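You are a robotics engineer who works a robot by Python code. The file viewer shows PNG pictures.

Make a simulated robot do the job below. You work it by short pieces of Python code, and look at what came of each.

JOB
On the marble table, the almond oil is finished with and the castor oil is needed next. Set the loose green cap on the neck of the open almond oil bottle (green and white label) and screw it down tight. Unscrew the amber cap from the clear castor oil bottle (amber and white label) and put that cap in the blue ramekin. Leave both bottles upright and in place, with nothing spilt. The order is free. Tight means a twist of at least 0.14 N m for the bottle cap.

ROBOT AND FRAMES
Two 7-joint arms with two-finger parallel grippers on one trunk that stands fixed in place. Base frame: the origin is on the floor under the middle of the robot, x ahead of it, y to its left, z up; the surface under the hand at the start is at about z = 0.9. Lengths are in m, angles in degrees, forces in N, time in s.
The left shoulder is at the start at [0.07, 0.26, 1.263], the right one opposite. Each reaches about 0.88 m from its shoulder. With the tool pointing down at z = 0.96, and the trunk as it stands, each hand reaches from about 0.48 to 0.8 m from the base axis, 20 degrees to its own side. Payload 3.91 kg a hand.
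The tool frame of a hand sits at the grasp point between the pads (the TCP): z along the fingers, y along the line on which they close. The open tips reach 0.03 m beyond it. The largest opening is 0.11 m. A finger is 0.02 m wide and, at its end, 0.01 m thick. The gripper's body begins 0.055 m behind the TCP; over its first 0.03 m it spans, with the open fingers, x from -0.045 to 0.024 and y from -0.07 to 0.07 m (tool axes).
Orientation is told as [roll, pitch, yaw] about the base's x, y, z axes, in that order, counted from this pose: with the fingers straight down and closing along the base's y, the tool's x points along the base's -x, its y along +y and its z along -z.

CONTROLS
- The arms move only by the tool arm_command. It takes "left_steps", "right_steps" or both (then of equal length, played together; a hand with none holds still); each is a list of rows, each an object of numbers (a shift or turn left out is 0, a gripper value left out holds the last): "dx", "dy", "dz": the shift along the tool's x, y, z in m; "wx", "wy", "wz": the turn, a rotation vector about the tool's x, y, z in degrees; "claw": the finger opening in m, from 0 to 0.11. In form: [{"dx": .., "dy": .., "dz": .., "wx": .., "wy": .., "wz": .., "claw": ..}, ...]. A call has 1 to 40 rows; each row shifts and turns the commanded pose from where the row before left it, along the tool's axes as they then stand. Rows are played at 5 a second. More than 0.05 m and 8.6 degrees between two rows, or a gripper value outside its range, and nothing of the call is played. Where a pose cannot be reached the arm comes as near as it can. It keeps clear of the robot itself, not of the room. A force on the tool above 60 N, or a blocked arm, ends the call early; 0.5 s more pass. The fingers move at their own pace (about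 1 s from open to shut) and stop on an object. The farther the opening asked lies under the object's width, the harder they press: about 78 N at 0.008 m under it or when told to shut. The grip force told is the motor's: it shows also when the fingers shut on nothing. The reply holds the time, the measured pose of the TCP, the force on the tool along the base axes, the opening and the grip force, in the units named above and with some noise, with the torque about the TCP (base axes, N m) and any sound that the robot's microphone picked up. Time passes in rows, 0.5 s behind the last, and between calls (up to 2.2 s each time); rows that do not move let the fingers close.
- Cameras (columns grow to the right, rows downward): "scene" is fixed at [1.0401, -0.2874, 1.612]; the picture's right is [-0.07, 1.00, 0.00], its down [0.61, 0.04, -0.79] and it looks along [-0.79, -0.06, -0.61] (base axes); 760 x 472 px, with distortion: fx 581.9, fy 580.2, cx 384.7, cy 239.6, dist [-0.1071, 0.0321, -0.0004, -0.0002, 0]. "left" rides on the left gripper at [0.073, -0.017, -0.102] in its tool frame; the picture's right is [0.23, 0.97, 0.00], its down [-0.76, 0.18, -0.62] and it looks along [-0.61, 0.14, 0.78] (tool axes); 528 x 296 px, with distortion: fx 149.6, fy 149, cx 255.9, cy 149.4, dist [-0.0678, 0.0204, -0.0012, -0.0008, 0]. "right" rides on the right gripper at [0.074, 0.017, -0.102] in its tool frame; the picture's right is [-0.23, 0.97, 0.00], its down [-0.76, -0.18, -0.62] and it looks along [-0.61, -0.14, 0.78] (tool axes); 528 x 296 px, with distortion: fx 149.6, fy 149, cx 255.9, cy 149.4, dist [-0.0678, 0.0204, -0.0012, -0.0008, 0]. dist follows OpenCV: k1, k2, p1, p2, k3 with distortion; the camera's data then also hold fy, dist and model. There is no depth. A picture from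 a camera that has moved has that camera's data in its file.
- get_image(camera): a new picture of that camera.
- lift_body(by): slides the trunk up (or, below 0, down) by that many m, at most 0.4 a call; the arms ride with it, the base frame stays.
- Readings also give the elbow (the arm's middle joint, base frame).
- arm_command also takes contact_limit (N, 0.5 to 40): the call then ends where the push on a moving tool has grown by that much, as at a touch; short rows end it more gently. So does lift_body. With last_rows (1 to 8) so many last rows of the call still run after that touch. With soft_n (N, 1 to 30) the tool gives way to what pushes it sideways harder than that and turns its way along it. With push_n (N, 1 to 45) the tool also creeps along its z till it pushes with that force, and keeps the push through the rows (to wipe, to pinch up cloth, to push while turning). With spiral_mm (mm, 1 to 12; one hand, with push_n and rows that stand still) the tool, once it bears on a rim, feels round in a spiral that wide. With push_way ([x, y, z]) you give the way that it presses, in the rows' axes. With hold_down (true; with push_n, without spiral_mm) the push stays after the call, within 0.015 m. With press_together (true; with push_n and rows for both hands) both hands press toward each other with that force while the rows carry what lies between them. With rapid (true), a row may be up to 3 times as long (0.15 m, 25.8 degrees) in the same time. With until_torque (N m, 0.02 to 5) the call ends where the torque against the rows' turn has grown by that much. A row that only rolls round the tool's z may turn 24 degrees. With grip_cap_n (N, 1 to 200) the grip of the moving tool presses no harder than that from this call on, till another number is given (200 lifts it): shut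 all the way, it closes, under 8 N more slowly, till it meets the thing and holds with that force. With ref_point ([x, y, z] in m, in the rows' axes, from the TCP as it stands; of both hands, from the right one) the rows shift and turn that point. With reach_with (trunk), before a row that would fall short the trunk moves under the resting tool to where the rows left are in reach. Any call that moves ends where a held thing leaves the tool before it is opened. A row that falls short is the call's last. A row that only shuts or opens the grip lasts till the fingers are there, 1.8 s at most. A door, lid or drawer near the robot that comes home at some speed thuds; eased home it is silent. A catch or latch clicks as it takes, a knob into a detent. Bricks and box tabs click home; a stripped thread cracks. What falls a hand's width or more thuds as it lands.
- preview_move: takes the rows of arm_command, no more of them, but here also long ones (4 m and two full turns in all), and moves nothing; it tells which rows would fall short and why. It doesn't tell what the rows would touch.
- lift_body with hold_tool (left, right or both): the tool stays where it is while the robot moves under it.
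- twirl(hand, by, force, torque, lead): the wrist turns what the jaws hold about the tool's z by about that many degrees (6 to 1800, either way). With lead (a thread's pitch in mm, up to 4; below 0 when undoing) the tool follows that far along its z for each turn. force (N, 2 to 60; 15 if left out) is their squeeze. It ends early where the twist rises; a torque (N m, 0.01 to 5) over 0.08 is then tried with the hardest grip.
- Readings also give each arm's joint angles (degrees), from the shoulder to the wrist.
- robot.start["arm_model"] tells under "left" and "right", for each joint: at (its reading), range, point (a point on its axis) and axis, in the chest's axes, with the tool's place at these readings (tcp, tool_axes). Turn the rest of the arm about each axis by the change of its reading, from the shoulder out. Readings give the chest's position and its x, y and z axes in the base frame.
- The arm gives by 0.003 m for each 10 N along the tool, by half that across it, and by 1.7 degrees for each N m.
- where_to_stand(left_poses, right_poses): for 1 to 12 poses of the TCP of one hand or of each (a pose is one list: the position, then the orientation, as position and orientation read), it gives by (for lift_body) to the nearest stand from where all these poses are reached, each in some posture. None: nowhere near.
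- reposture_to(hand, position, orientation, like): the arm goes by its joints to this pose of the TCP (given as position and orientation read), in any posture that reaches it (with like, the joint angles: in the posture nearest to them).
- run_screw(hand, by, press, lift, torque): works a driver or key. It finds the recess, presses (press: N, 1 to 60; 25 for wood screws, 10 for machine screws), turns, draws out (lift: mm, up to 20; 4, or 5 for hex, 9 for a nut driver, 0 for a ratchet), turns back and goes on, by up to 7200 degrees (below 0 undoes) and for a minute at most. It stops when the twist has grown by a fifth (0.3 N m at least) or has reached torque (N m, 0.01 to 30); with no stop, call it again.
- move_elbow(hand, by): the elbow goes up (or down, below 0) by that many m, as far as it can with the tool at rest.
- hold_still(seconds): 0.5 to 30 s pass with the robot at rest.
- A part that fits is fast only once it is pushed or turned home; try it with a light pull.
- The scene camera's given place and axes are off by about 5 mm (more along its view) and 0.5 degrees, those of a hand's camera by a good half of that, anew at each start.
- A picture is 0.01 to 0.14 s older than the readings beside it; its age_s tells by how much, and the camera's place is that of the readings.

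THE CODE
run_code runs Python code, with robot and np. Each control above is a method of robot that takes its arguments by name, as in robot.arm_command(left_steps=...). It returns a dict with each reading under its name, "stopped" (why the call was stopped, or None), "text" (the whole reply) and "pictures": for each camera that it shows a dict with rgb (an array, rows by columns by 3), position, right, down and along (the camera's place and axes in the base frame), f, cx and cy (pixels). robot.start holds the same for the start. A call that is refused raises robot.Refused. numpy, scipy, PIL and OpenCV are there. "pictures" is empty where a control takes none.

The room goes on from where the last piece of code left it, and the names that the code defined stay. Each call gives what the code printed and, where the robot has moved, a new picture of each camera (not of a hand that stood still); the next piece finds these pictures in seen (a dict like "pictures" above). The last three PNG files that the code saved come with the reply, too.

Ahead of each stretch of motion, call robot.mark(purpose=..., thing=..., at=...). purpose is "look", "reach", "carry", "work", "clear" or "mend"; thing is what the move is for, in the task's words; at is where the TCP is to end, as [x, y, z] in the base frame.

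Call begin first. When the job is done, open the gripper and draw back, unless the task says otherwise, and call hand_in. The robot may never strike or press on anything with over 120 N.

Request:
begin()

```text
The code runs in /workdir/runs/start0.
clock: 0.0
left_position: [0.4539, -0.0538, 1.211]
left_orientation: [-0.1, 0.0, 0.0]
left_ft_force: [-0.5, 0.6, 1.1]
left_ft_torque: [0.01, 0.0, -0.03]
left_gripper_width: 0.1099
left_grasp_force: 0.1
left_joint angles: [134.7, -8.5, -111.0, 89.2, -61.4, 44.5, -169.1]
left_elbow: [0.3417, 0.1756, 1.5134]
right_position: [0.4115, -0.4806, 1.2175]
right_orientation: [0.1, 0.0, 0.1]
right_ft_force: [0.4, 0.0, -0.2]
right_ft_torque: [-0.03, -0.03, -0.01]
right_gripper_width: 0.1098
right_grasp_force: 0.0
right_joint angles: [-15.3, 133.0, 18.2, 110.3, -71.1, 37.3, 129.7]
right_elbow: [0.1675, -0.5312, 1.5129]
trunk travel left (down, up): [-0.773, 0.167]
chest position: [0.0002, 0.0001, 1.2633]
chest axes: [[1.0, 0.0002, -0.0001], [-0.0002, 1.0, 0.0003], [0.0001, -0.0003, 1.0]]
at 0 s; pictures: scene, right, left
```

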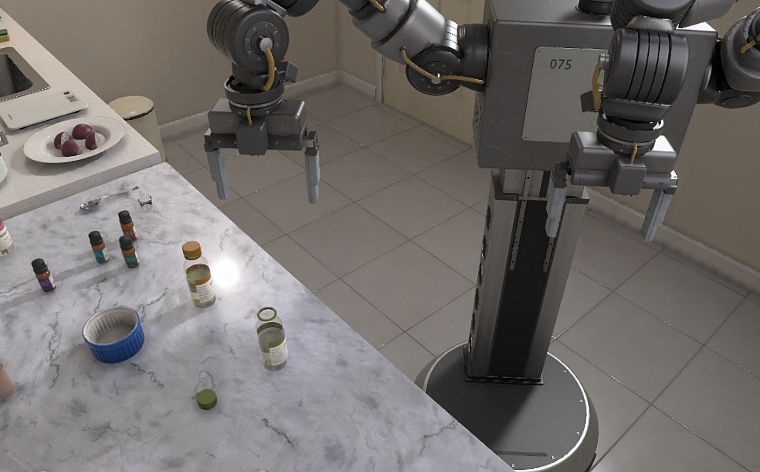

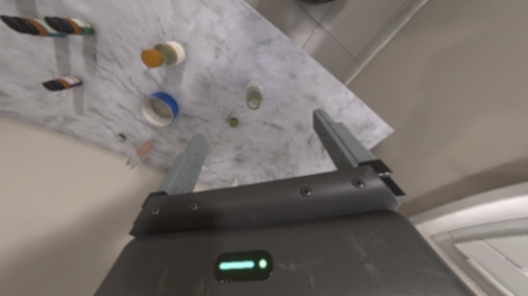

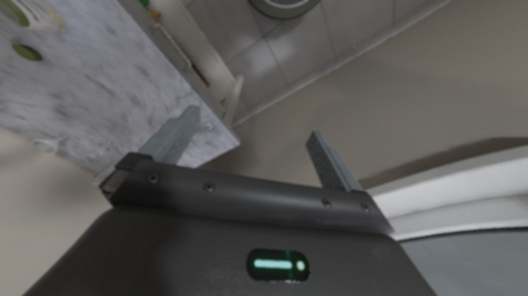

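```python
from PIL import Image
import cv2
S=robot.start
print(S.keys())
for k,v in S['pictures'].items():
    print(k,{a:(b if a!='rgb' else b.shape) for a,b in v.items()})
print(S['arm_model'])
def crop(p,box,s,name):
    im=Image.fromarray(p['rgb']).crop(box); im=im.resize((im.width*s,im.height*s),Image.BICUBIC); im.save(name)
P0=S['pictures']
crop(P0['scene'],(160,220,320,420),6,'a.png')
crop(P0['right'],(120,20,300,150),6,'b.png')
crop(P0['left'],(0,0,120,100),6,'c.png')
print([m for m in dir(robot) if not m.startswith('_')])
```

```text
dict_keys(['stopped', 'text', 'clock', 'left_position', 'left_orientation', 'left_ft_force', 'left_ft_torque', 'left_gripper_width', 'left_grasp_force', 'left_joint angles', 'left_elbow', 'right_position', 'right_orientation', 'right_ft_force', 'right_ft_torque', 'right_gripper_width', 'right_grasp_force', 'right_joint angles', 'right_elbow', 'trunk travel left (down, up)', 'chest position', 'chest axes', 'pictures', 'arm_model'])
scene {'position': array([ 1.0401, -0.2874,  1.612 ]), 'right': array([-0.0693,  0.9976,  0.    ]), 'down': array([ 0.6063,  0.0421, -0.7941]), 'along': array([-0.7922, -0.055 , -0.6077]), 'f': 581.9, 'cx': 384.7, 'cy': 239.6, 'fy': 580.2, 'dist': array([-0.1071,  0.0321, -0.0004, -0.0002,  0.    ]), 'model': 'radial', 'age_s': 0.097, 'rgb': (472, 760, 3)}
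right {'position': array([ 0.3397, -0.4628,  1.3195]), 'right': array([ 0.2277,  0.9738, -0.0017]), 'down': array([ 0.7618, -0.177 ,  0.6231]), 'along': array([ 0.6065, -0.1432, -0.7821]), 'f': 149.6, 'cx': 255.9, 'cy': 149.4, 'fy': 149.0, 'dist': array([-0.0678,  0.0204, -0.0012, -0.0008,  0.    ]), 'model': 'radial', 'age_s': 0.019, 'rgb': (296, 528, 3)}
left {'position': array([ 0.3809, -0.0708,  1.3144]), 'right': array([-0.2277,  0.9737, -0.    ]), 'down': array([0.7611, 0.178 , 0.6237]), 'along': array([ 0.6073,  0.142 , -0.7817]), 'f': 149.6, 'cx': 255.9, 'cy': 149.4, 'fy': 149.0, 'dist': array([-0.0678,  0.0204, -0.0012, -0.0008,  0.    ]), 'model': 'radial', 'age_s': 0.032, 'rgb': (296, 528, 3)}
{'left': {'at': [134.67, -8.52, -110.97, 89.17, -61.42, 44.49, -169.1], 'range': [[-66.0, 170.0], [-23.0, 147.0], [-147.0, 147.0], [2.0, 144.0], [-84.0, 84.0], [-115.0, 115.0], [-172.0, 172.0]], 'point': [[0.0698, 0.1881, 0.0], [0.0698, 0.2605, 0.0], [0.1497, 0.2437, 0.079], [0.3407, 0.1759, 0.2522], [0.4004, -0.0431, 0.1947], [0.4537, -0.0534, 0.1394], [0.4537, -0.0534, 0.0844]], 'axis': [[0.0, -1.0, 0.0003], [-0.7031, 0.0002, 0.7111], [-0.7033, 0.1479, -0.6954], [0.6942, 0.3538, -0.6268], [-0.701, 0.1346, -0.7004], [0.1886, 0.9821, -0.0001], [0.0005, 0.0, 1.0]], 'slides': [False, False, False, False, False, False, False], 'tcp': [0.4536, -0.0534, -0.0506], 'tool_axes': [[-1.0, -0.0005, 0.0005], [-0.0005, 1.0, 0.0], [-0.0005, 0.0, -1.0]]}, 'right': {'at': [-15.31, 133.01, 18.18, 110.32, -71.11, 37.32, 129.71], 'range': [[-66.0, 170.0], [-23.0, 147.0], [-147.0, 147.0], [2.0, 144.0], [-84.0, 84.0], [-115.0, 115.0], [-172.0, 172.0]], 'point': [[0.0698, -0.1875, 0.0001], [0.0698, -0.2598, 0.0001], [0.0903, -0.3428, 0.0749], [0.1682, -0.5299, 0.2482], [0.382, -0.4436, 0.2073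], [0.412, -0.4798, 0.1457], [0.4121, -0.4798, 0.0907]], 'axis': [[0.0, -1.0, 0.0003], [-0.9646, 0.0001, 0.2639], [0.18, -0.7311, 0.6581], [-0.1176, 0.6482, 0.7523], [0.508, -0.6117, 0.6065], [0.7693, 0.6389, 0.0001], [0.0003, -0.0002, -1.0]], 'slides': [False, False, False, False, False, False, False], 'tcp': [0.4121, -0.4798, -0.0443], 'tool_axes': [[-1.0, 0.0, -0.0003], [0.0, 1.0, -0.0002], [0.0003, -0.0002, -1.0]]}}
['Refused', 'start']
at 0 s; pictures: a.png, b.png, c.png
```

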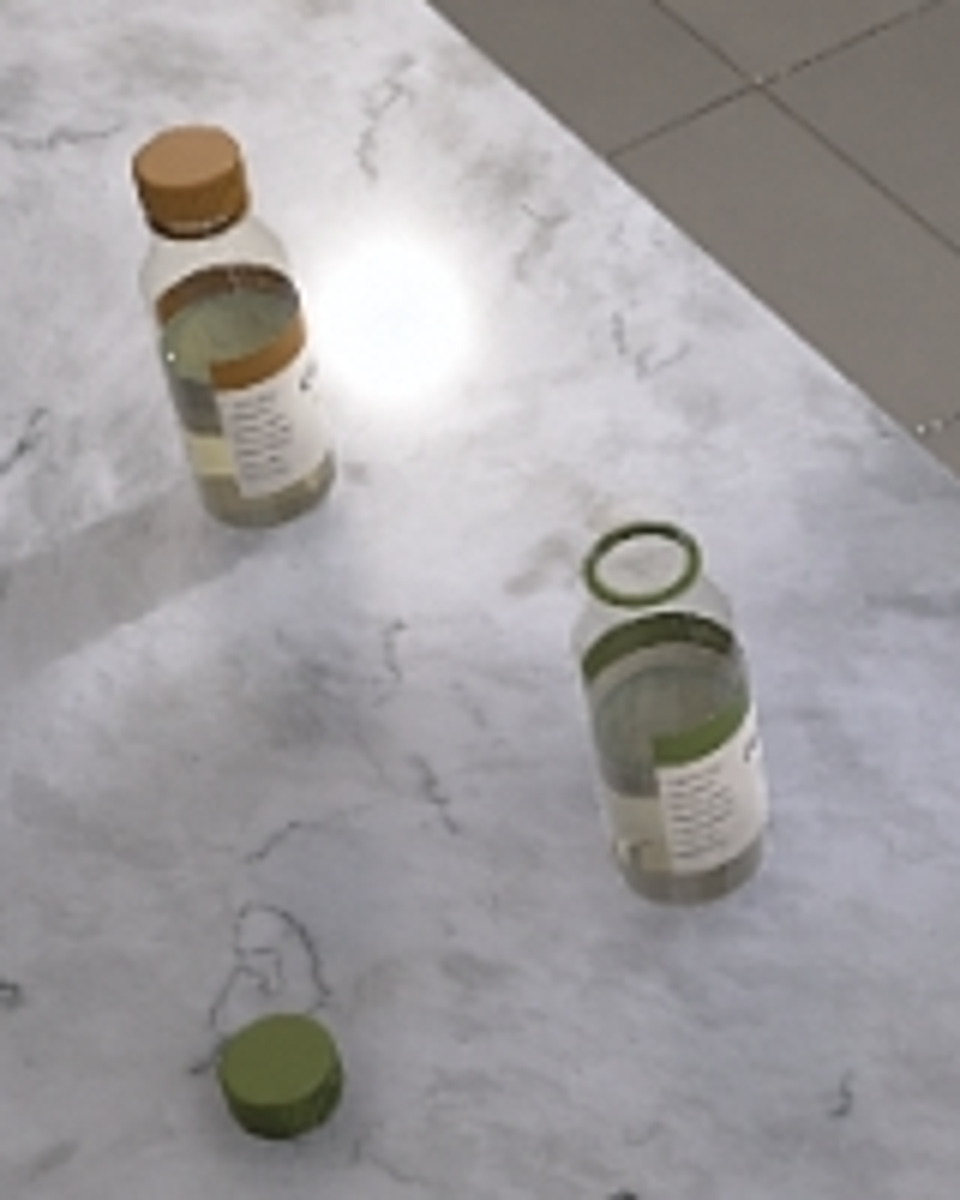

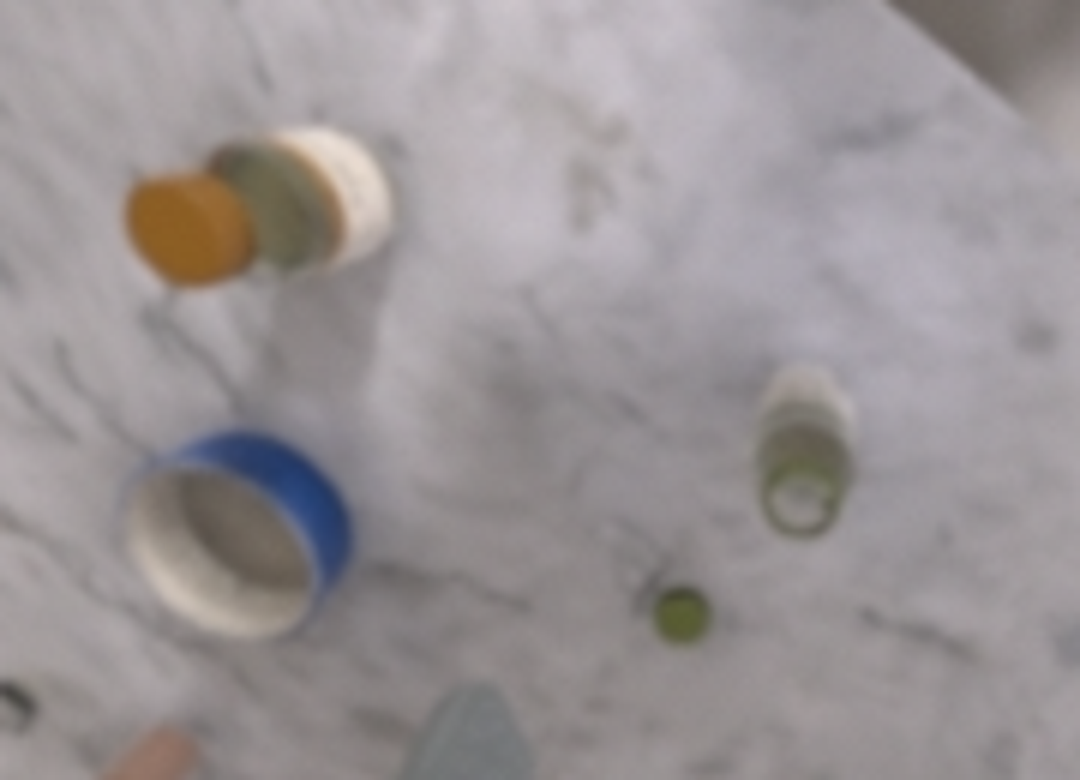

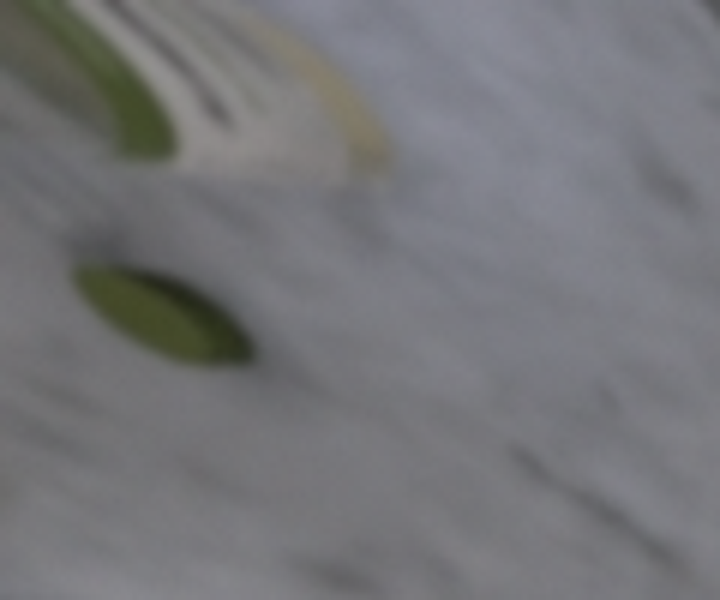

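```python
from scipy.spatial.transform import Rotation as Rot
from scipy.optimize import least_squares
np.set_printoptions(precision=4,suppress=True,linewidth=160)
def Kof(p): return np.array([[p['f'],0,p['cx']],[0,p['fy'],p['cy']],[0,0,1.]])
def Rof(p):
    R=np.array([p['right'],p['down'],p['along']]); u,s,v=np.linalg.svd(R); return u@v
def ray(p,u,v):
    x=cv2.undistortPointsIter(np.array([[[u,v]]],float),Kof(p),np.array(p['dist'],float),None,None,(3,100,1e-9))[0,0]
    d=Rof(p).T@np.array([x[0],x[1],1]); return np.array(p['position']),d/np.linalg.norm(d)
def proj(p,X):
    X=np.atleast_2d(X); c=(X-p['position'])@Rof(p).T
    return cv2.projectPoints(c.astype(float),np.zeros(3),np.zeros(3),Kof(p),np.array(p['dist'],float))[0][:,0]
def onz(p,u,v,z):
    o,d=ray(p,u,v); return o+d*(z-o[2])/d[2]
def tri(rs):
    A=np.zeros((3,3));b=np.zeros(3)
    for o,d in rs:
        M=np.eye(3)-np.outer(d,d);A+=M;b+=M@o
    X=np.linalg.solve(A,b); return X,[round(float(np.linalg.norm(np.cross(X-o,d))),4) for o,d in rs]
def avg(cam,n=6):
    ps=[robot.get_image(camera=cam)['pictures'][cam] for _ in range(n)]
    p=dict(ps[-1]); p['rgb']=np.clip(np.mean([q['rgb'].astype(float) for q in ps],0)+.5,0,255).astype(np.uint8)
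    for k in ['position','right','down','along']: p[k]=np.mean([q[k] for q in ps],0)
    return p
sc=avg('scene');rc=avg('right');lc=avg('left')
def A(u,v): return (160+(u+.5)/6-.5,220+(v+.5)/6-.5)
def B(u,v): return (120+(u+.5)/6-.5,20+(v+.5)/6-.5)
def C(u,v): return ((u+.5)/6-.5,(v+.5)/6-.5)
print('amber top',tri([ray(sc,*A(186,155)),ray(rc,*B(177,229))]))
print('green cap top',tri([ray(sc,*A(280,1058)),ray(rc,*B(681,617)),ray(lc,*C(140,315))]))
print('green cap top',tri([ray(sc,*A(280,1058)),ray(rc,*B(681,617))]))
print('ring',tri([ray(sc,*A(642,563)),ray(rc,*B(800,500))]))
print('ramekin rim',tri([ray(sc,111,325),ray(rc,*B(222,548))]))
print('marble mark',tri([ray(sc,*A(243,912)),ray(rc,*B(615,525))]))
print(robot.get_image(camera='scene')['text'])
crop(sc,(230,290,310,380),12,'a.png')
crop(sc,(165,230,245,320),12,'b.png')
crop(sc,(0,150,400,472),3,'c.png')
```

```text
amber top (array([ 0.3269, -0.6501,  1.034 ]), [0.0038, 0.0038])
green cap top (array([ 0.5348, -0.5813,  0.9169]), [0.0048, 0.0015, 0.0035])
green cap top (array([ 0.5339, -0.5818,  0.9199]), [0.0028, 0.0028])
ring (array([ 0.4525, -0.4979,  1.0169]), [0.002, 0.002])
ramekin rim (array([ 0.4369, -0.7637,  0.9515]), [0.0038, 0.0038])
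marble mark (array([ 0.4844, -0.6039,  0.912 ]), [0.0074, 0.0074])
taken
at 0 s; pictures: a.png, b.png, c.png
```

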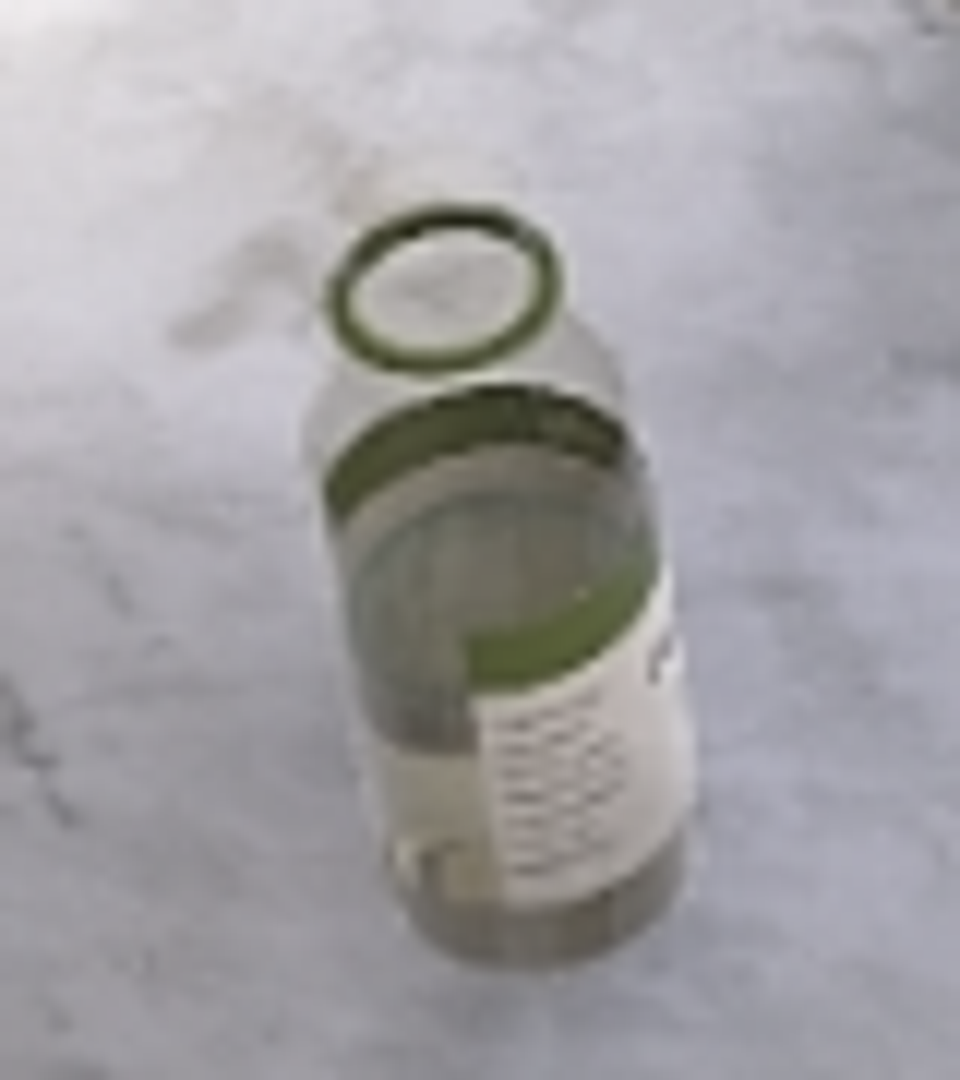

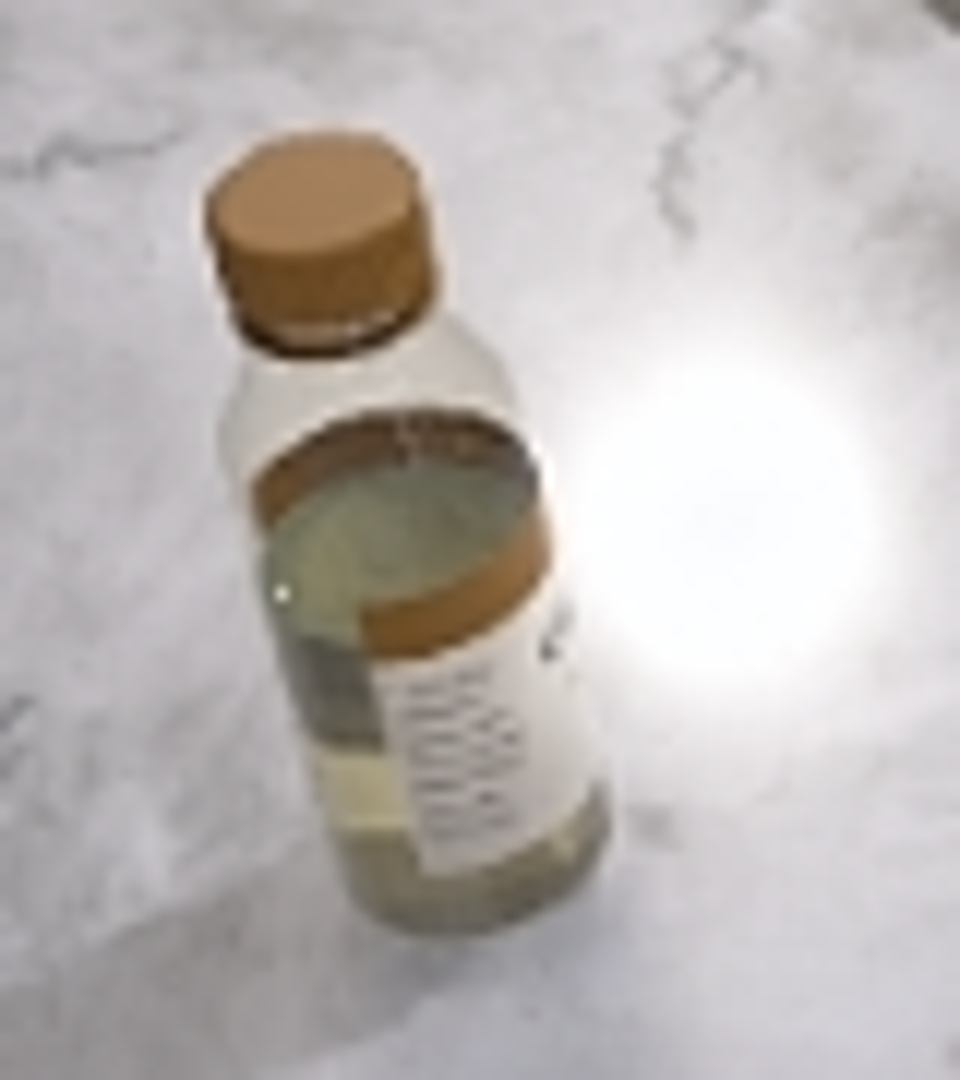

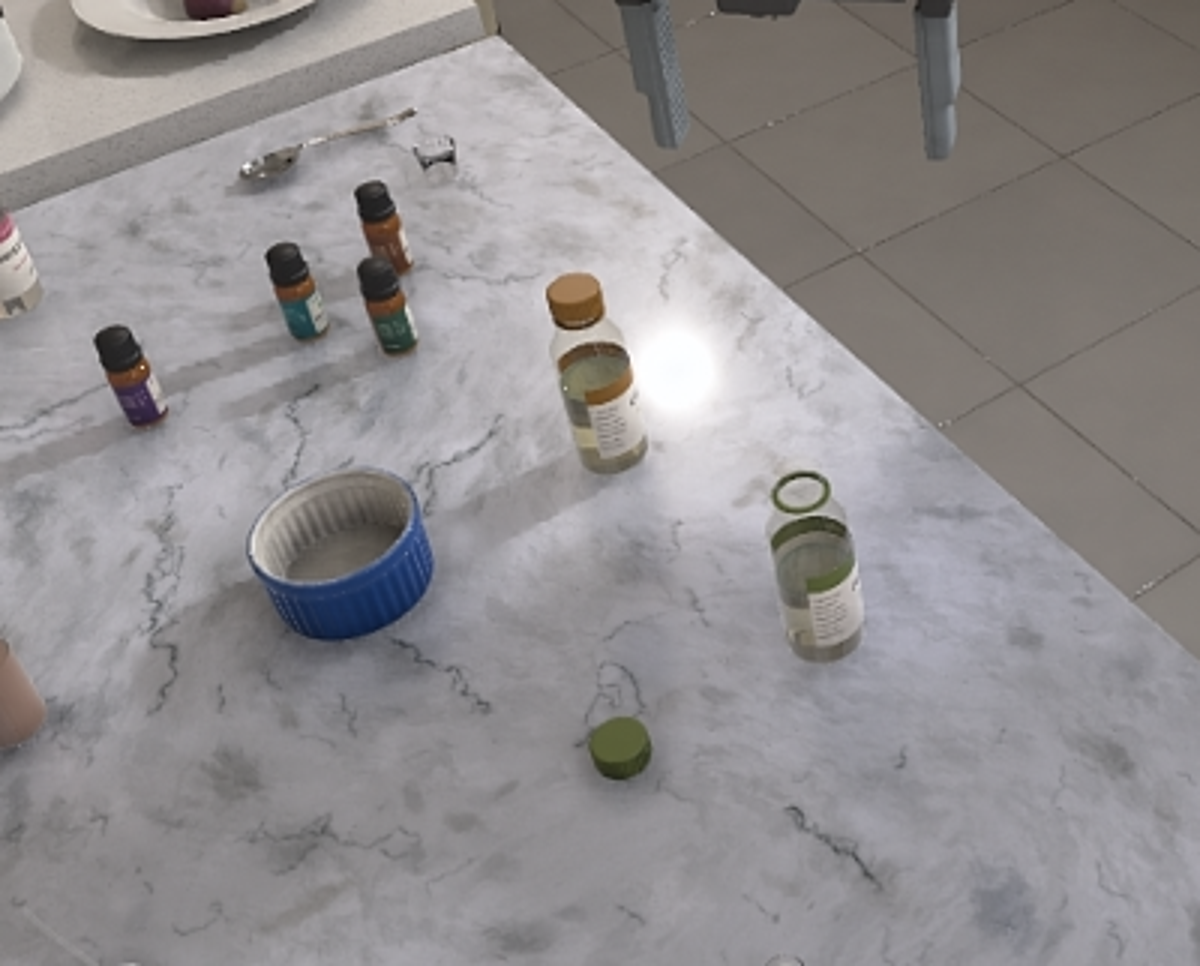

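```python
for n,p,uv in [('edge far',sc,(166,162)),('edge near',sc,(481,470)),('corner R',rc,(394,130)),('corner L',lc,(240,145)),('edge R',rc,(245,0))]:
    print(n,onz(p,*uv,0.9))
print('corner',tri([ray(rc,394,130),ray(lc,240.5,145)]))
def circ(c,r,n=72):
    t=np.linspace(0,2*np.pi,n); return np.c_[c[0]+r*np.cos(t),c[1]+r*np.sin(t),np.full(n,c[2])]
def overlay(p,box,s,curves,name):
    im=np.array(Image.fromarray(p['rgb']).crop(box).resize(((box[2]-box[0])*s,(box[3]-box[1])*s),Image.BICUBIC))
    for c in curves:
        q=(proj(p,c)-np.array(box[:2])+.5)*s-.5
        for a in q: cv2.circle(im,(int(round(a[0])),int(round(a[1]))),1,(255,0,0),-1)
    Image.fromarray(im).save(name)
zt=0.90
g=onz(sc,*A(280,1058),zt+.016); print('cap',g)
r_=onz(sc,*A(642,563),1.011); print('ring',r_)
a_=onz(sc,*A(186,155),1.031); print('amber',a_)
overlay(sc,(160,220,320,420),6,[circ(g,.015),circ(g-[0,0,.016],.015),circ(r_,.0145),circ([r_[0],r_[1],zt],.021),circ(a_,.015),circ(a_-[0,0,.016],.015),circ([a_[0],a_[1],zt],.021)],'a.png')
print(robot.where_to_stand(left_poses=[[0.4525,-0.498,0.965,0,-70,-80]])['text'])
print(robot.where_to_stand(left_poses=[[0.50,-0.33,0.965,0,-70,-70]])['text'])
print(robot.where_to_stand(right_poses=[[0.534,-0.582,0.932,0,0,130],[0.4525,-0.498,1.05,0,0,-90],[0.327,-0.65,1.05,0,0,0],[0.437,-0.764,0.945,0,0,0]])['text'])
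```

```text
edge far [-0.1681 -0.9169  0.9   ]
edge near [ 0.6125 -0.1874  0.9   ]
corner R [ 0.6896 -0.064   0.9   ]
corner L [ 0.6963 -0.0536  0.9   ]
edge R [ 0.2779 -0.4717  0.9   ]
corner (array([ 0.7026, -0.0513,  0.8877]), [0.0021, 0.0021])
cap [ 0.5307 -0.5865  0.916 ]
ring [ 0.4467 -0.502   1.011 ]
amber [ 0.3206 -0.6565  1.031 ]
by: None
by: -0.2
by: -0.1
at 0 s; pictures: scene, a.png
```

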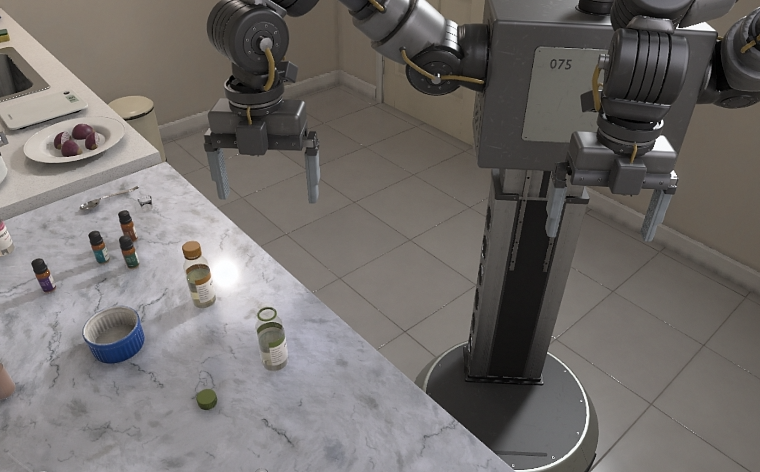

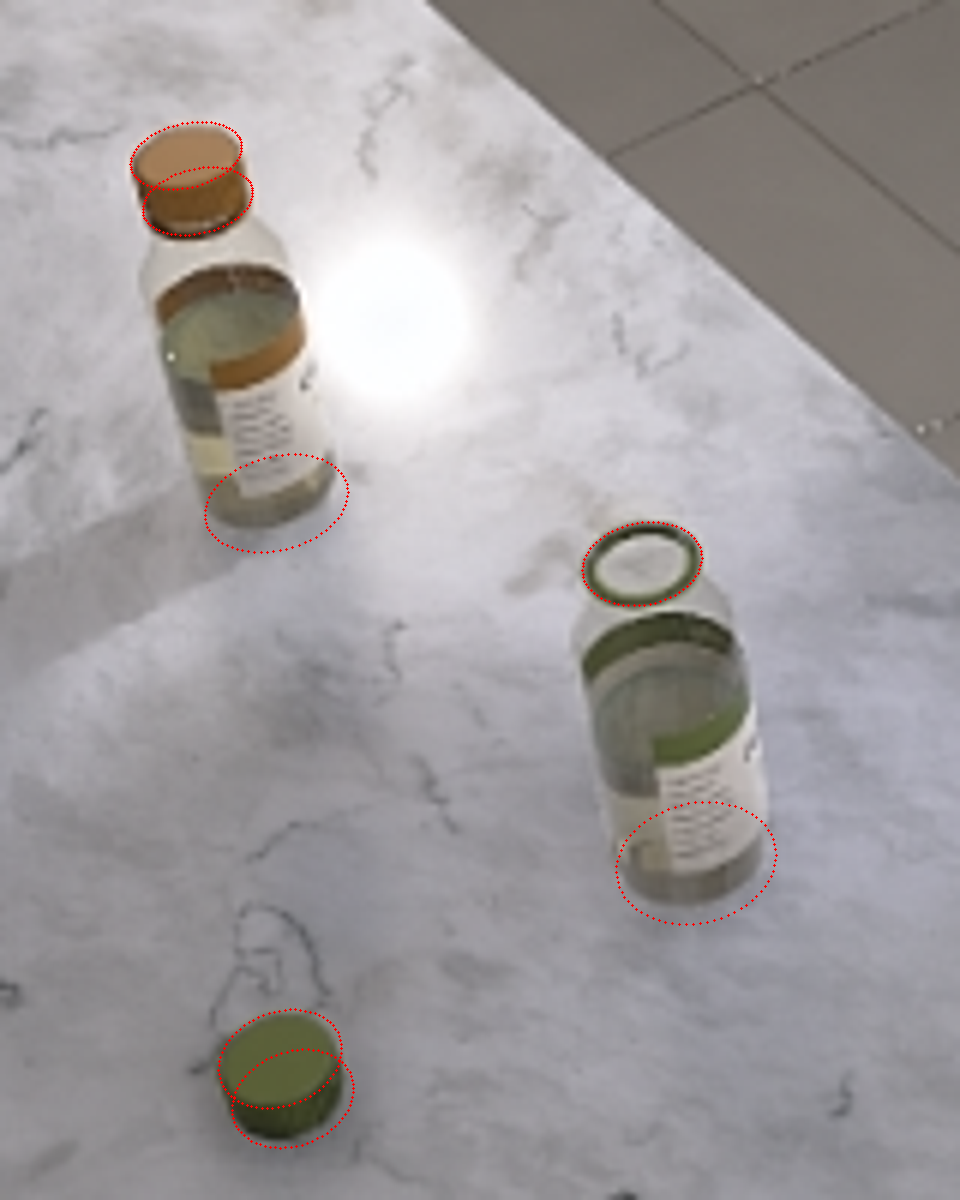

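```python
AM=S['arm_model']
R0=np.array([[-1,0,0],[0,1,0],[0,0,-1.]])
def Rtool(o): return Rot.from_euler('xyz',o,degrees=True).as_matrix()@R0
def ori(R): return Rot.from_matrix(R@R0.T).as_euler('xyz',degrees=True)
def fk(h,q,cz=1.2633,allp=False):
    m=AM[h];R=np.eye(3);t=np.zeros(3);pts=[]
    for i in range(7):
        a=np.array(m['axis'][i]);a/=np.linalg.norm(a);p=np.array(m['point'][i])
        pts.append(R@p+t+[0,0,cz])
        Ri=Rot.from_rotvec(a*np.radians(q[i]-m['at'][i])).as_matrix()
        t=R@(p-Ri@p)+t;R=R@Ri
    P=R@np.array(m['tcp'])+t+[0,0,cz];T=R@np.array(m['tool_axes']).T
    return (P,T,np.array(pts)) if allp else (P,T)
def ik(h,P,T,q0,cz,mg=3):
    rg=np.array(AM[h]['range']);lo=rg[:,0]+mg;hi=rg[:,1]-mg
    q0=np.clip(q0,lo+.01,hi-.01)
    def f(q):
        p,t=fk(h,q,cz);return np.r_[(p-P)*1000,Rot.from_matrix(t@T.T).as_rotvec()*200,(q-q0)*.002]
    s=least_squares(f,q0,bounds=(lo,hi),max_nfev=60);return s.x,np.linalg.norm(s.fun[:6])
def side(az,tilt):
    # tool z along azimuth az, tilted down by tilt, camera (tool x) up
    a=np.radians(az);t=np.radians(tilt)
    z=np.array([np.cos(a)*np.cos(t),np.sin(a)*np.cos(t),-np.sin(t)]);x=np.array([np.cos(a)*np.sin(t),np.sin(a)*np.sin(t),np.cos(t)])
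    return np.c_[x,np.cross(z,x),z]
qr=np.array(AM['right']['at']);ql=np.array(AM['left']['at'])
for cz in [1.2633,1.2,1.16,1.1]:
    print('cz',cz)
    for n,P,y in [('cap',[.534,-.582,.932],130),('alm',[.4525,-.498,1.04],270),('cas',[.327,-.65,1.04],0),('ram',[.437,-.764,.94],200),('hold',[.52,-.34,1.04],0)]:
        q0=qr.copy();q0[6]-=y
        q,e=ik('right',np.array(P),Rtool([0,0,y]),q0,cz);print('  ',n,q.round(0),round(e,1))
    for P in [[.50,-.35,.96],[.53,-.32,.96],[.56,-.29,.96]]:
        best=[]
        for az in [-85,-70,-55]:
            for tl in [15,30]:
                q0=np.array([90,-15,-90,40,0,0,-90.])
                q,e=ik('left',np.array(P),side(az,tl),q0,cz);best.append((round(e,1),az,tl,q.round(0).tolist()))
        print('   L',P,sorted(best)[:2])
```

```text
cz 1.2633
   cap [-63. 141.  -3.  79. -15.  30.   6.] 11.3
   alm [ -41.  127.   18.  107.  -55.   18. -138.] 0.0
   cas [ -5. 115. -21. 102. -58.  19. 104.] 0.0
   ram [-63. 125. -10.  61. -16.  41. -86.] 11.5
   hold [-56. 144.  39. 105. -55.  18. 153.] 0.0
   L [0.5, -0.35, 0.96] [(np.float64(0.0), -85, 15, [67.0, -19.0, -108.0, 51.0, 4.0, 9.0, -104.0]), (np.float64(0.0), -70, 15, [63.0, -18.0, -104.0, 61.0, 6.0, -13.0, -107.0])]
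   L [0.53, -0.32, 0.96] [(np.float64(0.0), -85, 15, [68.0, -16.0, -108.0, 51.0, 4.0, 13.0, -103.0]), (np.float64(0.0), -85, 30, [76.0, -19.0, -108.0, 52.0, -12.0, 9.0, -98.0])]
   L [0.56, -0.29, 0.96] [(np.float64(0.0), -85, 15, [69.0, -13.0, -107.0, 49.0, 4.0, 18.0, -103.0]), (np.float64(0.0), -85, 30, [77.0, -16.0, -109.0, 51.0, -11.0, 14.0, -98.0])]
cz 1.2
   cap [-59. 135.  15.  76. -43.  32. -10.] 0.0
   alm [ -33.  129.   18.  106.  -60.   25. -139.] 0.0
   cas [ -0. 119. -19. 102. -65.  25. 102.] 0.0
   ram [ -58.  124.   -1.   55.  -38.   47. -102.] 0.0
   hold [-50. 144.  43. 105. -62.  25. 151.] 0.0
   L [0.5, -0.35, 0.96] [(np.float64(0.0), -85, 15, [75.0, -17.0, -105.0, 61.0, 1.0, 4.0, -99.0]), (np.float64(0.0), -70, 15, [71.0, -17.0, -102.0, 69.0, 1.0, -19.0, -100.0])]
   L [0.53, -0.32, 0.96] [(np.float64(0.0), -85, 15, [75.0, -13.0, -104.0, 61.0, -0.0, 8.0, -100.0]), (np.float64(0.0), -85, 30, [83.0, -17.0, -105.0, 59.0, -16.0, 7.0, -93.0])]
   L [0.56, -0.29, 0.96] [(np.float64(0.0), -85, 15, [76.0, -10.0, -105.0, 59.0, 1.0, 13.0, -100.0]), (np.float64(0.0), -85, 30, [84.0, -14.0, -105.0, 58.0, -15.0, 11.0, -94.0])]
cz 1.16
   cap [-54. 135.  16.  76. -49.  34. -13.] 0.0
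   alm [ -28.  131.   18.  105.  -63.   30. -141.] 0.0
   cas [  1. 122. -17. 100. -69.  29. 100.] 0.0
   ram [ -53.  126.   -5.   56.  -41.   50. -104.] 0.0
   hold [-46. 144.  44. 103. -66.  30. 149.] 0.0
   L [0.5, -0.35, 0.96] [(np.float64(0.0), -85, 15, [79.0, -16.0, -103.0, 65.0, -2.0, 2.0, -96.0]), (np.float64(0.0), -85, 30, [86.0, -20.0, -101.0, 62.0, -20.0, 3.0, -90.0])]
   L [0.53, -0.32, 0.96] [(np.float64(0.0), -85, 15, [80.0, -12.0, -103.0, 65.0, -2.0, 6.0, -97.0]), (np.float64(0.0), -85, 30, [88.0, -16.0, -103.0, 62.0, -18.0, 7.0, -90.0])]
   L [0.56, -0.29, 0.96] [(np.float64(0.0), -85, 15, [80.0, -9.0, -103.0, 64.0, -2.0, 10.0, -97.0]), (np.float64(0.0), -85, 30, [88.0, -13.0, -104.0, 61.0, -17.0, 11.0, -91.0])]
cz 1.1
   cap [-47. 137.  13.  75. -53.  39. -16.] 0.0
   alm [ -23.  135.   18.  101.  -68.   37. -145.] 0.0
   cas [  1. 128. -14.  96. -74.  36.  96.] 0.0
   ram [ -46.  130.  -12.   55.  -43.   56. -105.] 0.0
   hold [-44. 144.  52.  98. -78.  34. 143.] 0.0
   L [0.5, -0.35, 0.96] [(np.float64(0.0), -85, 15, [85.0, -15.0, -99.0, 69.0, -6.0, 0.0, -92.0]), (np.float64(0.0), -85, 30, [93.0, -19.0, -98.0, 65.0, -23.0, 4.0, -84.0])]
   L [0.53, -0.32, 0.96] [(np.float64(0.0), -85, 15, [86.0, -11.0, -99.0, 69.0, -6.0, 4.0, -92.0]), (np.float64(0.0), -85, 30, [94.0, -15.0, -99.0, 65.0, -22.0, 8.0, -86.0])]
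   L [0.56, -0.29, 0.96] [(np.float64(0.0), -85, 15, [86.0, -8.0, -99.0, 68.0, -6.0, 9.0, -93.0]), (np.float64(0.0), -85, 30, [94.0, -12.0, -100.0, 64.0, -21.0, 12.0, -87.0])]
at 0 s; pictures: none, as the robot has not moved
```

```python
last=dict(S)
def show(r,h=('right',)):
    global last
    last.update({k:v for k,v in r.items() if k!='pictures'})
    print(r['text'])
def pose(h): return np.array(last[h+'_position'],float),Rtool(last[h+'_orientation'])
def rows_from(poses,P,T,claws=None):
    rows=[]
    for i,(p,t) in enumerate(poses):
        d=T.T@(p-P);w=Rot.from_matrix(T.T@t).as_rotvec(degrees=True)
        r=dict(dx=float(d[0]),dy=float(d[1]),dz=float(d[2]),wx=float(w[0]),wy=float(w[1]),wz=float(w[2]))
        if claws is not None and claws[i] is not None: r['claw']=float(claws[i])
        rows.append(r);P,T=p,t
    return rows
def ease(n,k=2):
    w=np.ones(n)
    for i in range(min(k,n//2)): w[i]=w[-1-i]=(i+1)/(k+1)
    return np.cumsum(w)/w.sum()
def curve(pts,s):
    from scipy.interpolate import BSpline
    pts=np.array(pts,float);n=len(pts);k=min(2,n-1)
    kn=np.r_[[0]*k,np.linspace(0,1,n-k+1),[1]*k]
    c=BSpline(kn,pts,k)(np.linspace(0,1,400));L=np.r_[0,np.cumsum(np.linalg.norm(np.diff(c,axis=0),axis=1))]+np.arange(400)*1e-12
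    return np.c_[[np.interp(s*L[-1],L,c[:,j]) for j in range(3)]].T
def down_path(h,pts,dyaw,n,claw=None,k=2,turn_end=1.0,turn_start=0.0):
    P,T=pose(h);o=np.array(last[h+'_orientation'],float);s=ease(n,k)
    ps=curve([P]+list(pts),s);u=np.clip((s-turn_start)/(turn_end-turn_start),0,1)
    poses=[(p,Rtool([o[0]*(1-a),o[1]*(1-a),o[2]+dyaw*a])) for p,a in zip(ps,u)]
    rows=rows_from(poses,P,T,[claw]*n)
    print('max step',max(np.linalg.norm([r['dx'],r['dy'],r['dz']]) for r in rows),max(np.linalg.norm([r['wx'],r['wy'],r['wz']]) for r in rows))
    return rows,ps
views=[rc]
robot.mark(purpose='reach',thing='green cap',at=[0.534,-0.582,0.935])
show(robot.lift_body(by=-0.1))
views.append(avg('right',4))
rows,ps=down_path('right',[[0.534,-0.582,1.115],[0.534,-0.582,0.995]],134,18,claw=0.06,turn_end=1.0)
print(ps)
print(robot.preview_move(right_steps=rows)['text'])
```

```text
clock: 1.8
left_position: [0.4528, -0.0525, 1.1129]
left_orientation: [-0.1, 0.0, 0.0]
left_ft_force: [0.1, 0.0, -0.3]
left_ft_torque: [0.02, 0.0, 0.01]
left_gripper_width: 0.1099
left_grasp_force: 0.2
left_joint angles: [134.7, -8.5, -110.9, 89.1, -61.6, 44.6, -169.2]
left_elbow: [0.3412, 0.1761, 1.4165]
right_position: [0.4112, -0.4806, 1.1195]
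right_orientation: [0.1, 0.0, 0.1]
right_ft_force: [0.1, 0.6, 0.3]
right_ft_torque: [-0.02, 0.0, 0.0]
right_gripper_width: 0.1098
right_grasp_force: 0.1
right_joint angles: [-15.2, 133.0, 18.3, 110.3, -71.3, 37.4, 129.6]
right_elbow: [0.1691, -0.5301, 1.4103]
trunk travel left (down, up): [-0.673, 0.267]
chest position: [-0.0007, 0.001, 1.1626]
chest axes: [[1.0, 0.0, 0.0004], [0.0, 1.0, 0.0], [-0.0004, 0.0, 1.0]]
max step 0.014327549666413128 8.375002327935462
[[ 0.4149 -0.4836  1.1193]
 [ 0.4222 -0.4897  1.1188]
 [ 0.4332 -0.4988  1.1176]
 [ 0.4442 -0.5078  1.1158]
 [ 0.4551 -0.5168  1.1132]
 [ 0.4658 -0.5257  1.1097]
 [ 0.4763 -0.5343  1.1053]
 [ 0.4864 -0.5427  1.0996]
 [ 0.4961 -0.5507  1.0927]
 [ 0.505  -0.5581  1.0843]
 [ 0.513  -0.5647  1.0744]
 [ 0.5198 -0.5703  1.0632]
 [ 0.5253 -0.5748  1.0507]
 [ 0.5293 -0.5781  1.0374]
 [ 0.532  -0.5804  1.0235]
 [ 0.5335 -0.5816  1.0093]
 [ 0.534  -0.582   0.9998]
 [ 0.534  -0.582   0.995 ]]
every row is in reach
at 2 s; pictures: scene, right, left
```

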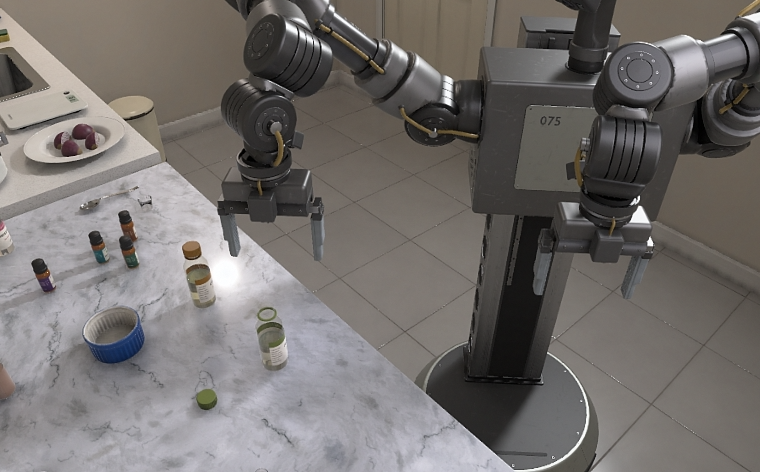

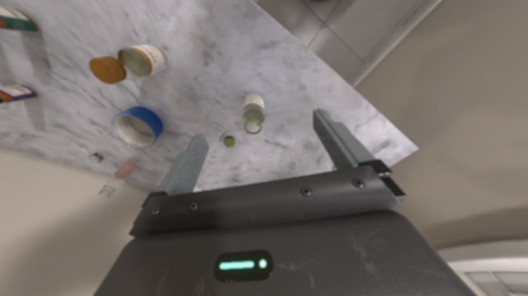

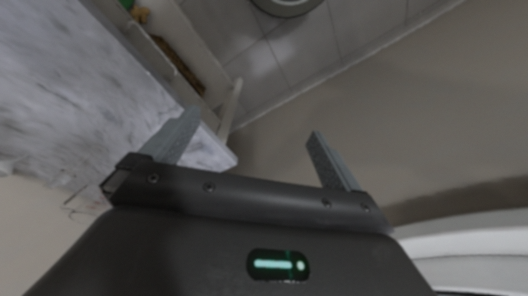

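```python
sviews=[(sc,np.array(S['right_position']),Rtool(S['right_orientation']))]
sviews.append((avg('scene',4),*pose('right')))
show(robot.arm_command(right_steps=rows))
views.append(avg('right',6)); sviews.append((avg('scene',4),*pose('right')))
crop(views[-1],(130,0,400,200),4,'a.png')
crop(views[1],(70,30,300,160),5,'b.png')
```

```text
clock: 5.9
left_position: [0.4537, -0.0542, 1.112]
left_orientation: [-0.1, 0.1, 0.0]
left_ft_force: [-0.3, 0.3, 0.1]
left_ft_torque: [-0.04, -0.01, -0.02]
left_gripper_width: 0.1099
left_grasp_force: 0.1
left_joint angles: [134.6, -8.5, -110.9, 89.2, -61.6, 44.5, -169.2]
left_elbow: [0.3412, 0.1761, 1.4165]
right_position: [0.5364, -0.5835, 0.9944]
right_orientation: [0.0, 0.3, 133.7]
right_ft_force: [0.6, 0.5, -0.8]
right_ft_torque: [0.0, 0.02, 0.01]
right_gripper_width: 0.0601
right_grasp_force: 0.2
right_joint angles: [-45.3, 141.9, 1.6, 77.7, -38.6, 43.3, -10.8]
right_elbow: [0.3024, -0.4927, 1.3513]
right joints allow a turn about the tool's z of: [200.0, -170.0]
trunk travel left (down, up): [-0.673, 0.267]
chest position: [0.0003, -0.0009, 1.1632]
chest axes: [[1.0, 0.0, -0.0002], [0.0, 1.0, 0.0], [0.0002, 0.0, 1.0]]
at 6 s; pictures: scene, right, a.png, b.png
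```

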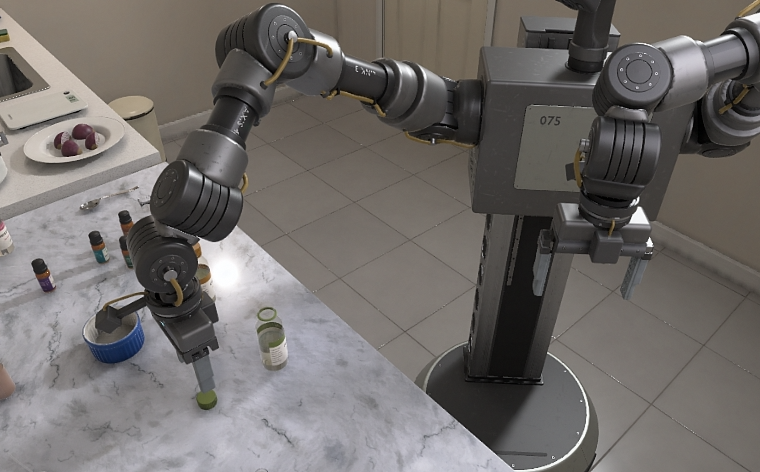

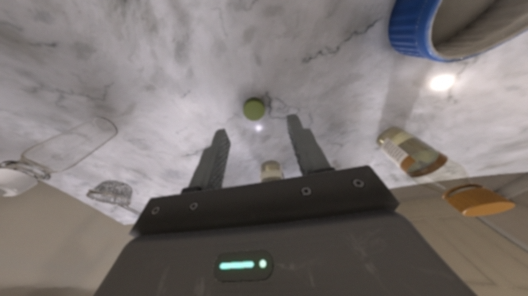

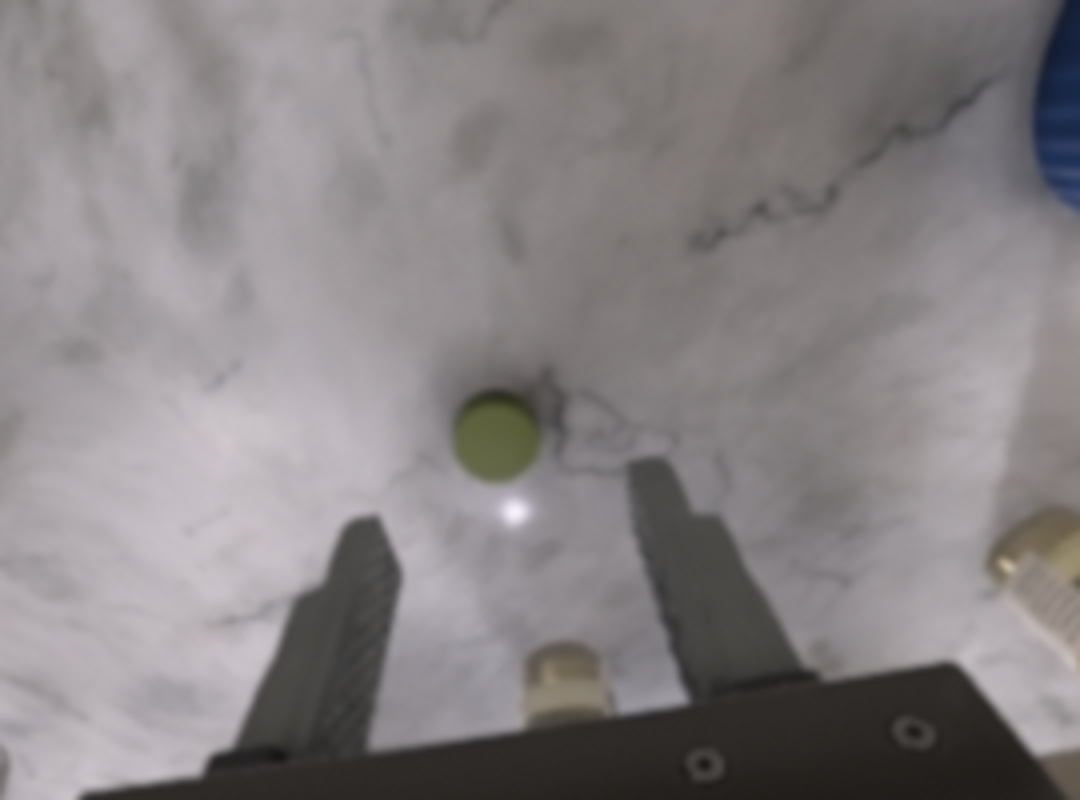

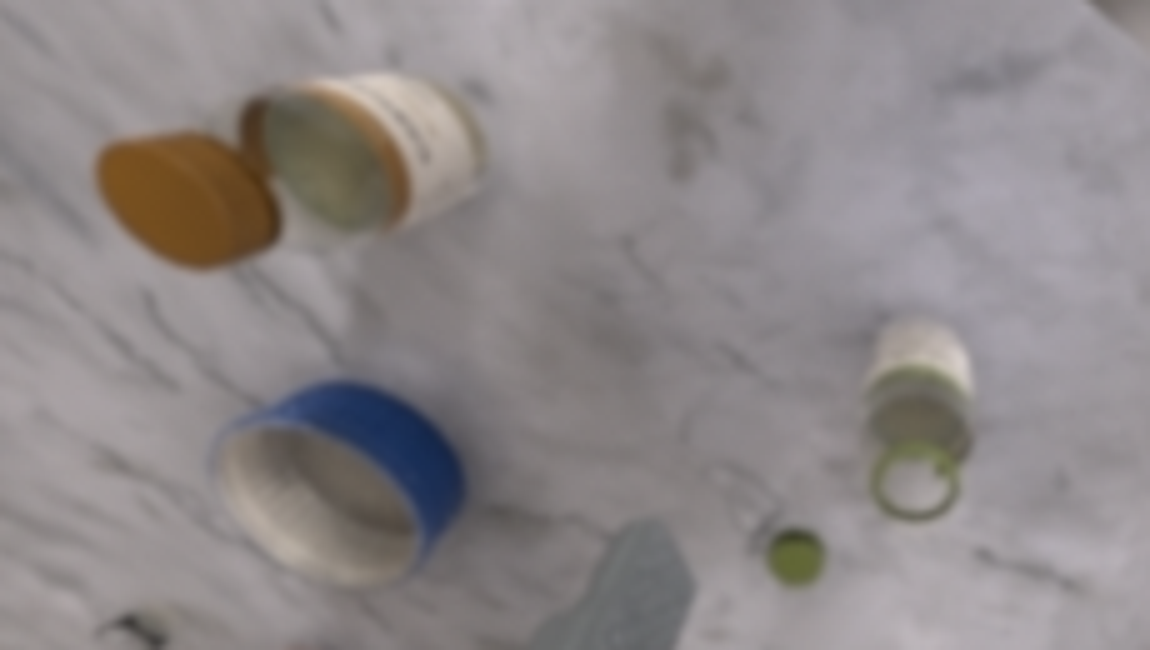

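```python
from scipy import ndimage as ndi
def corr(p,x):
    q=dict(p);R=Rof(p);q['position']=np.array(p['position'])+R.T@x[:3]
    R2=Rot.from_rotvec(x[3:6]).as_matrix()@R;q['right'],q['down'],q['along']=R2;return q
xh=np.zeros(6);xs=np.zeros(6);zt=0.90
gx=np.arange(0.15,0.80,0.001);gy=np.arange(-0.90,-0.25,0.001)
GX,GY=np.meshgrid(gx,gy,indexing='ij')
def fproj(p,X):
    c=(np.atleast_2d(X)-p['position'])@Rof(p).T;z=np.maximum(c[:,2],1e-3);x=c[:,0]/z;y=c[:,1]/z;r=x*x+y*y;k1,k2,p1,p2,_=p['dist']
    s=1+k1*r+k2*r*r
    return np.c_[p['f']*(x*s+2*p1*x*y+p2*(r+2*x*x))+p['cx'],p['fy']*(y*s+p1*(r+2*y*y)+2*p2*x*y)+p['cy']]
def rect(p,z):
    uv=fproj(p,np.c_[GX.ravel(),GY.ravel(),np.full(GX.size,z)]).reshape(*GX.shape,2).clip(-50,2000).astype(np.float32)
    return cv2.remap(p['rgb'],uv[...,0],uv[...,1],cv2.INTER_CUBIC)
ims=[rect(sc,zt)]+[rect(v,zt) for v in views]
Image.fromarray(np.vstack([np.hstack(ims[:2]),np.hstack(ims[2:4])])).save('a.png')
```

```text
at 6 s; pictures: a.png
```

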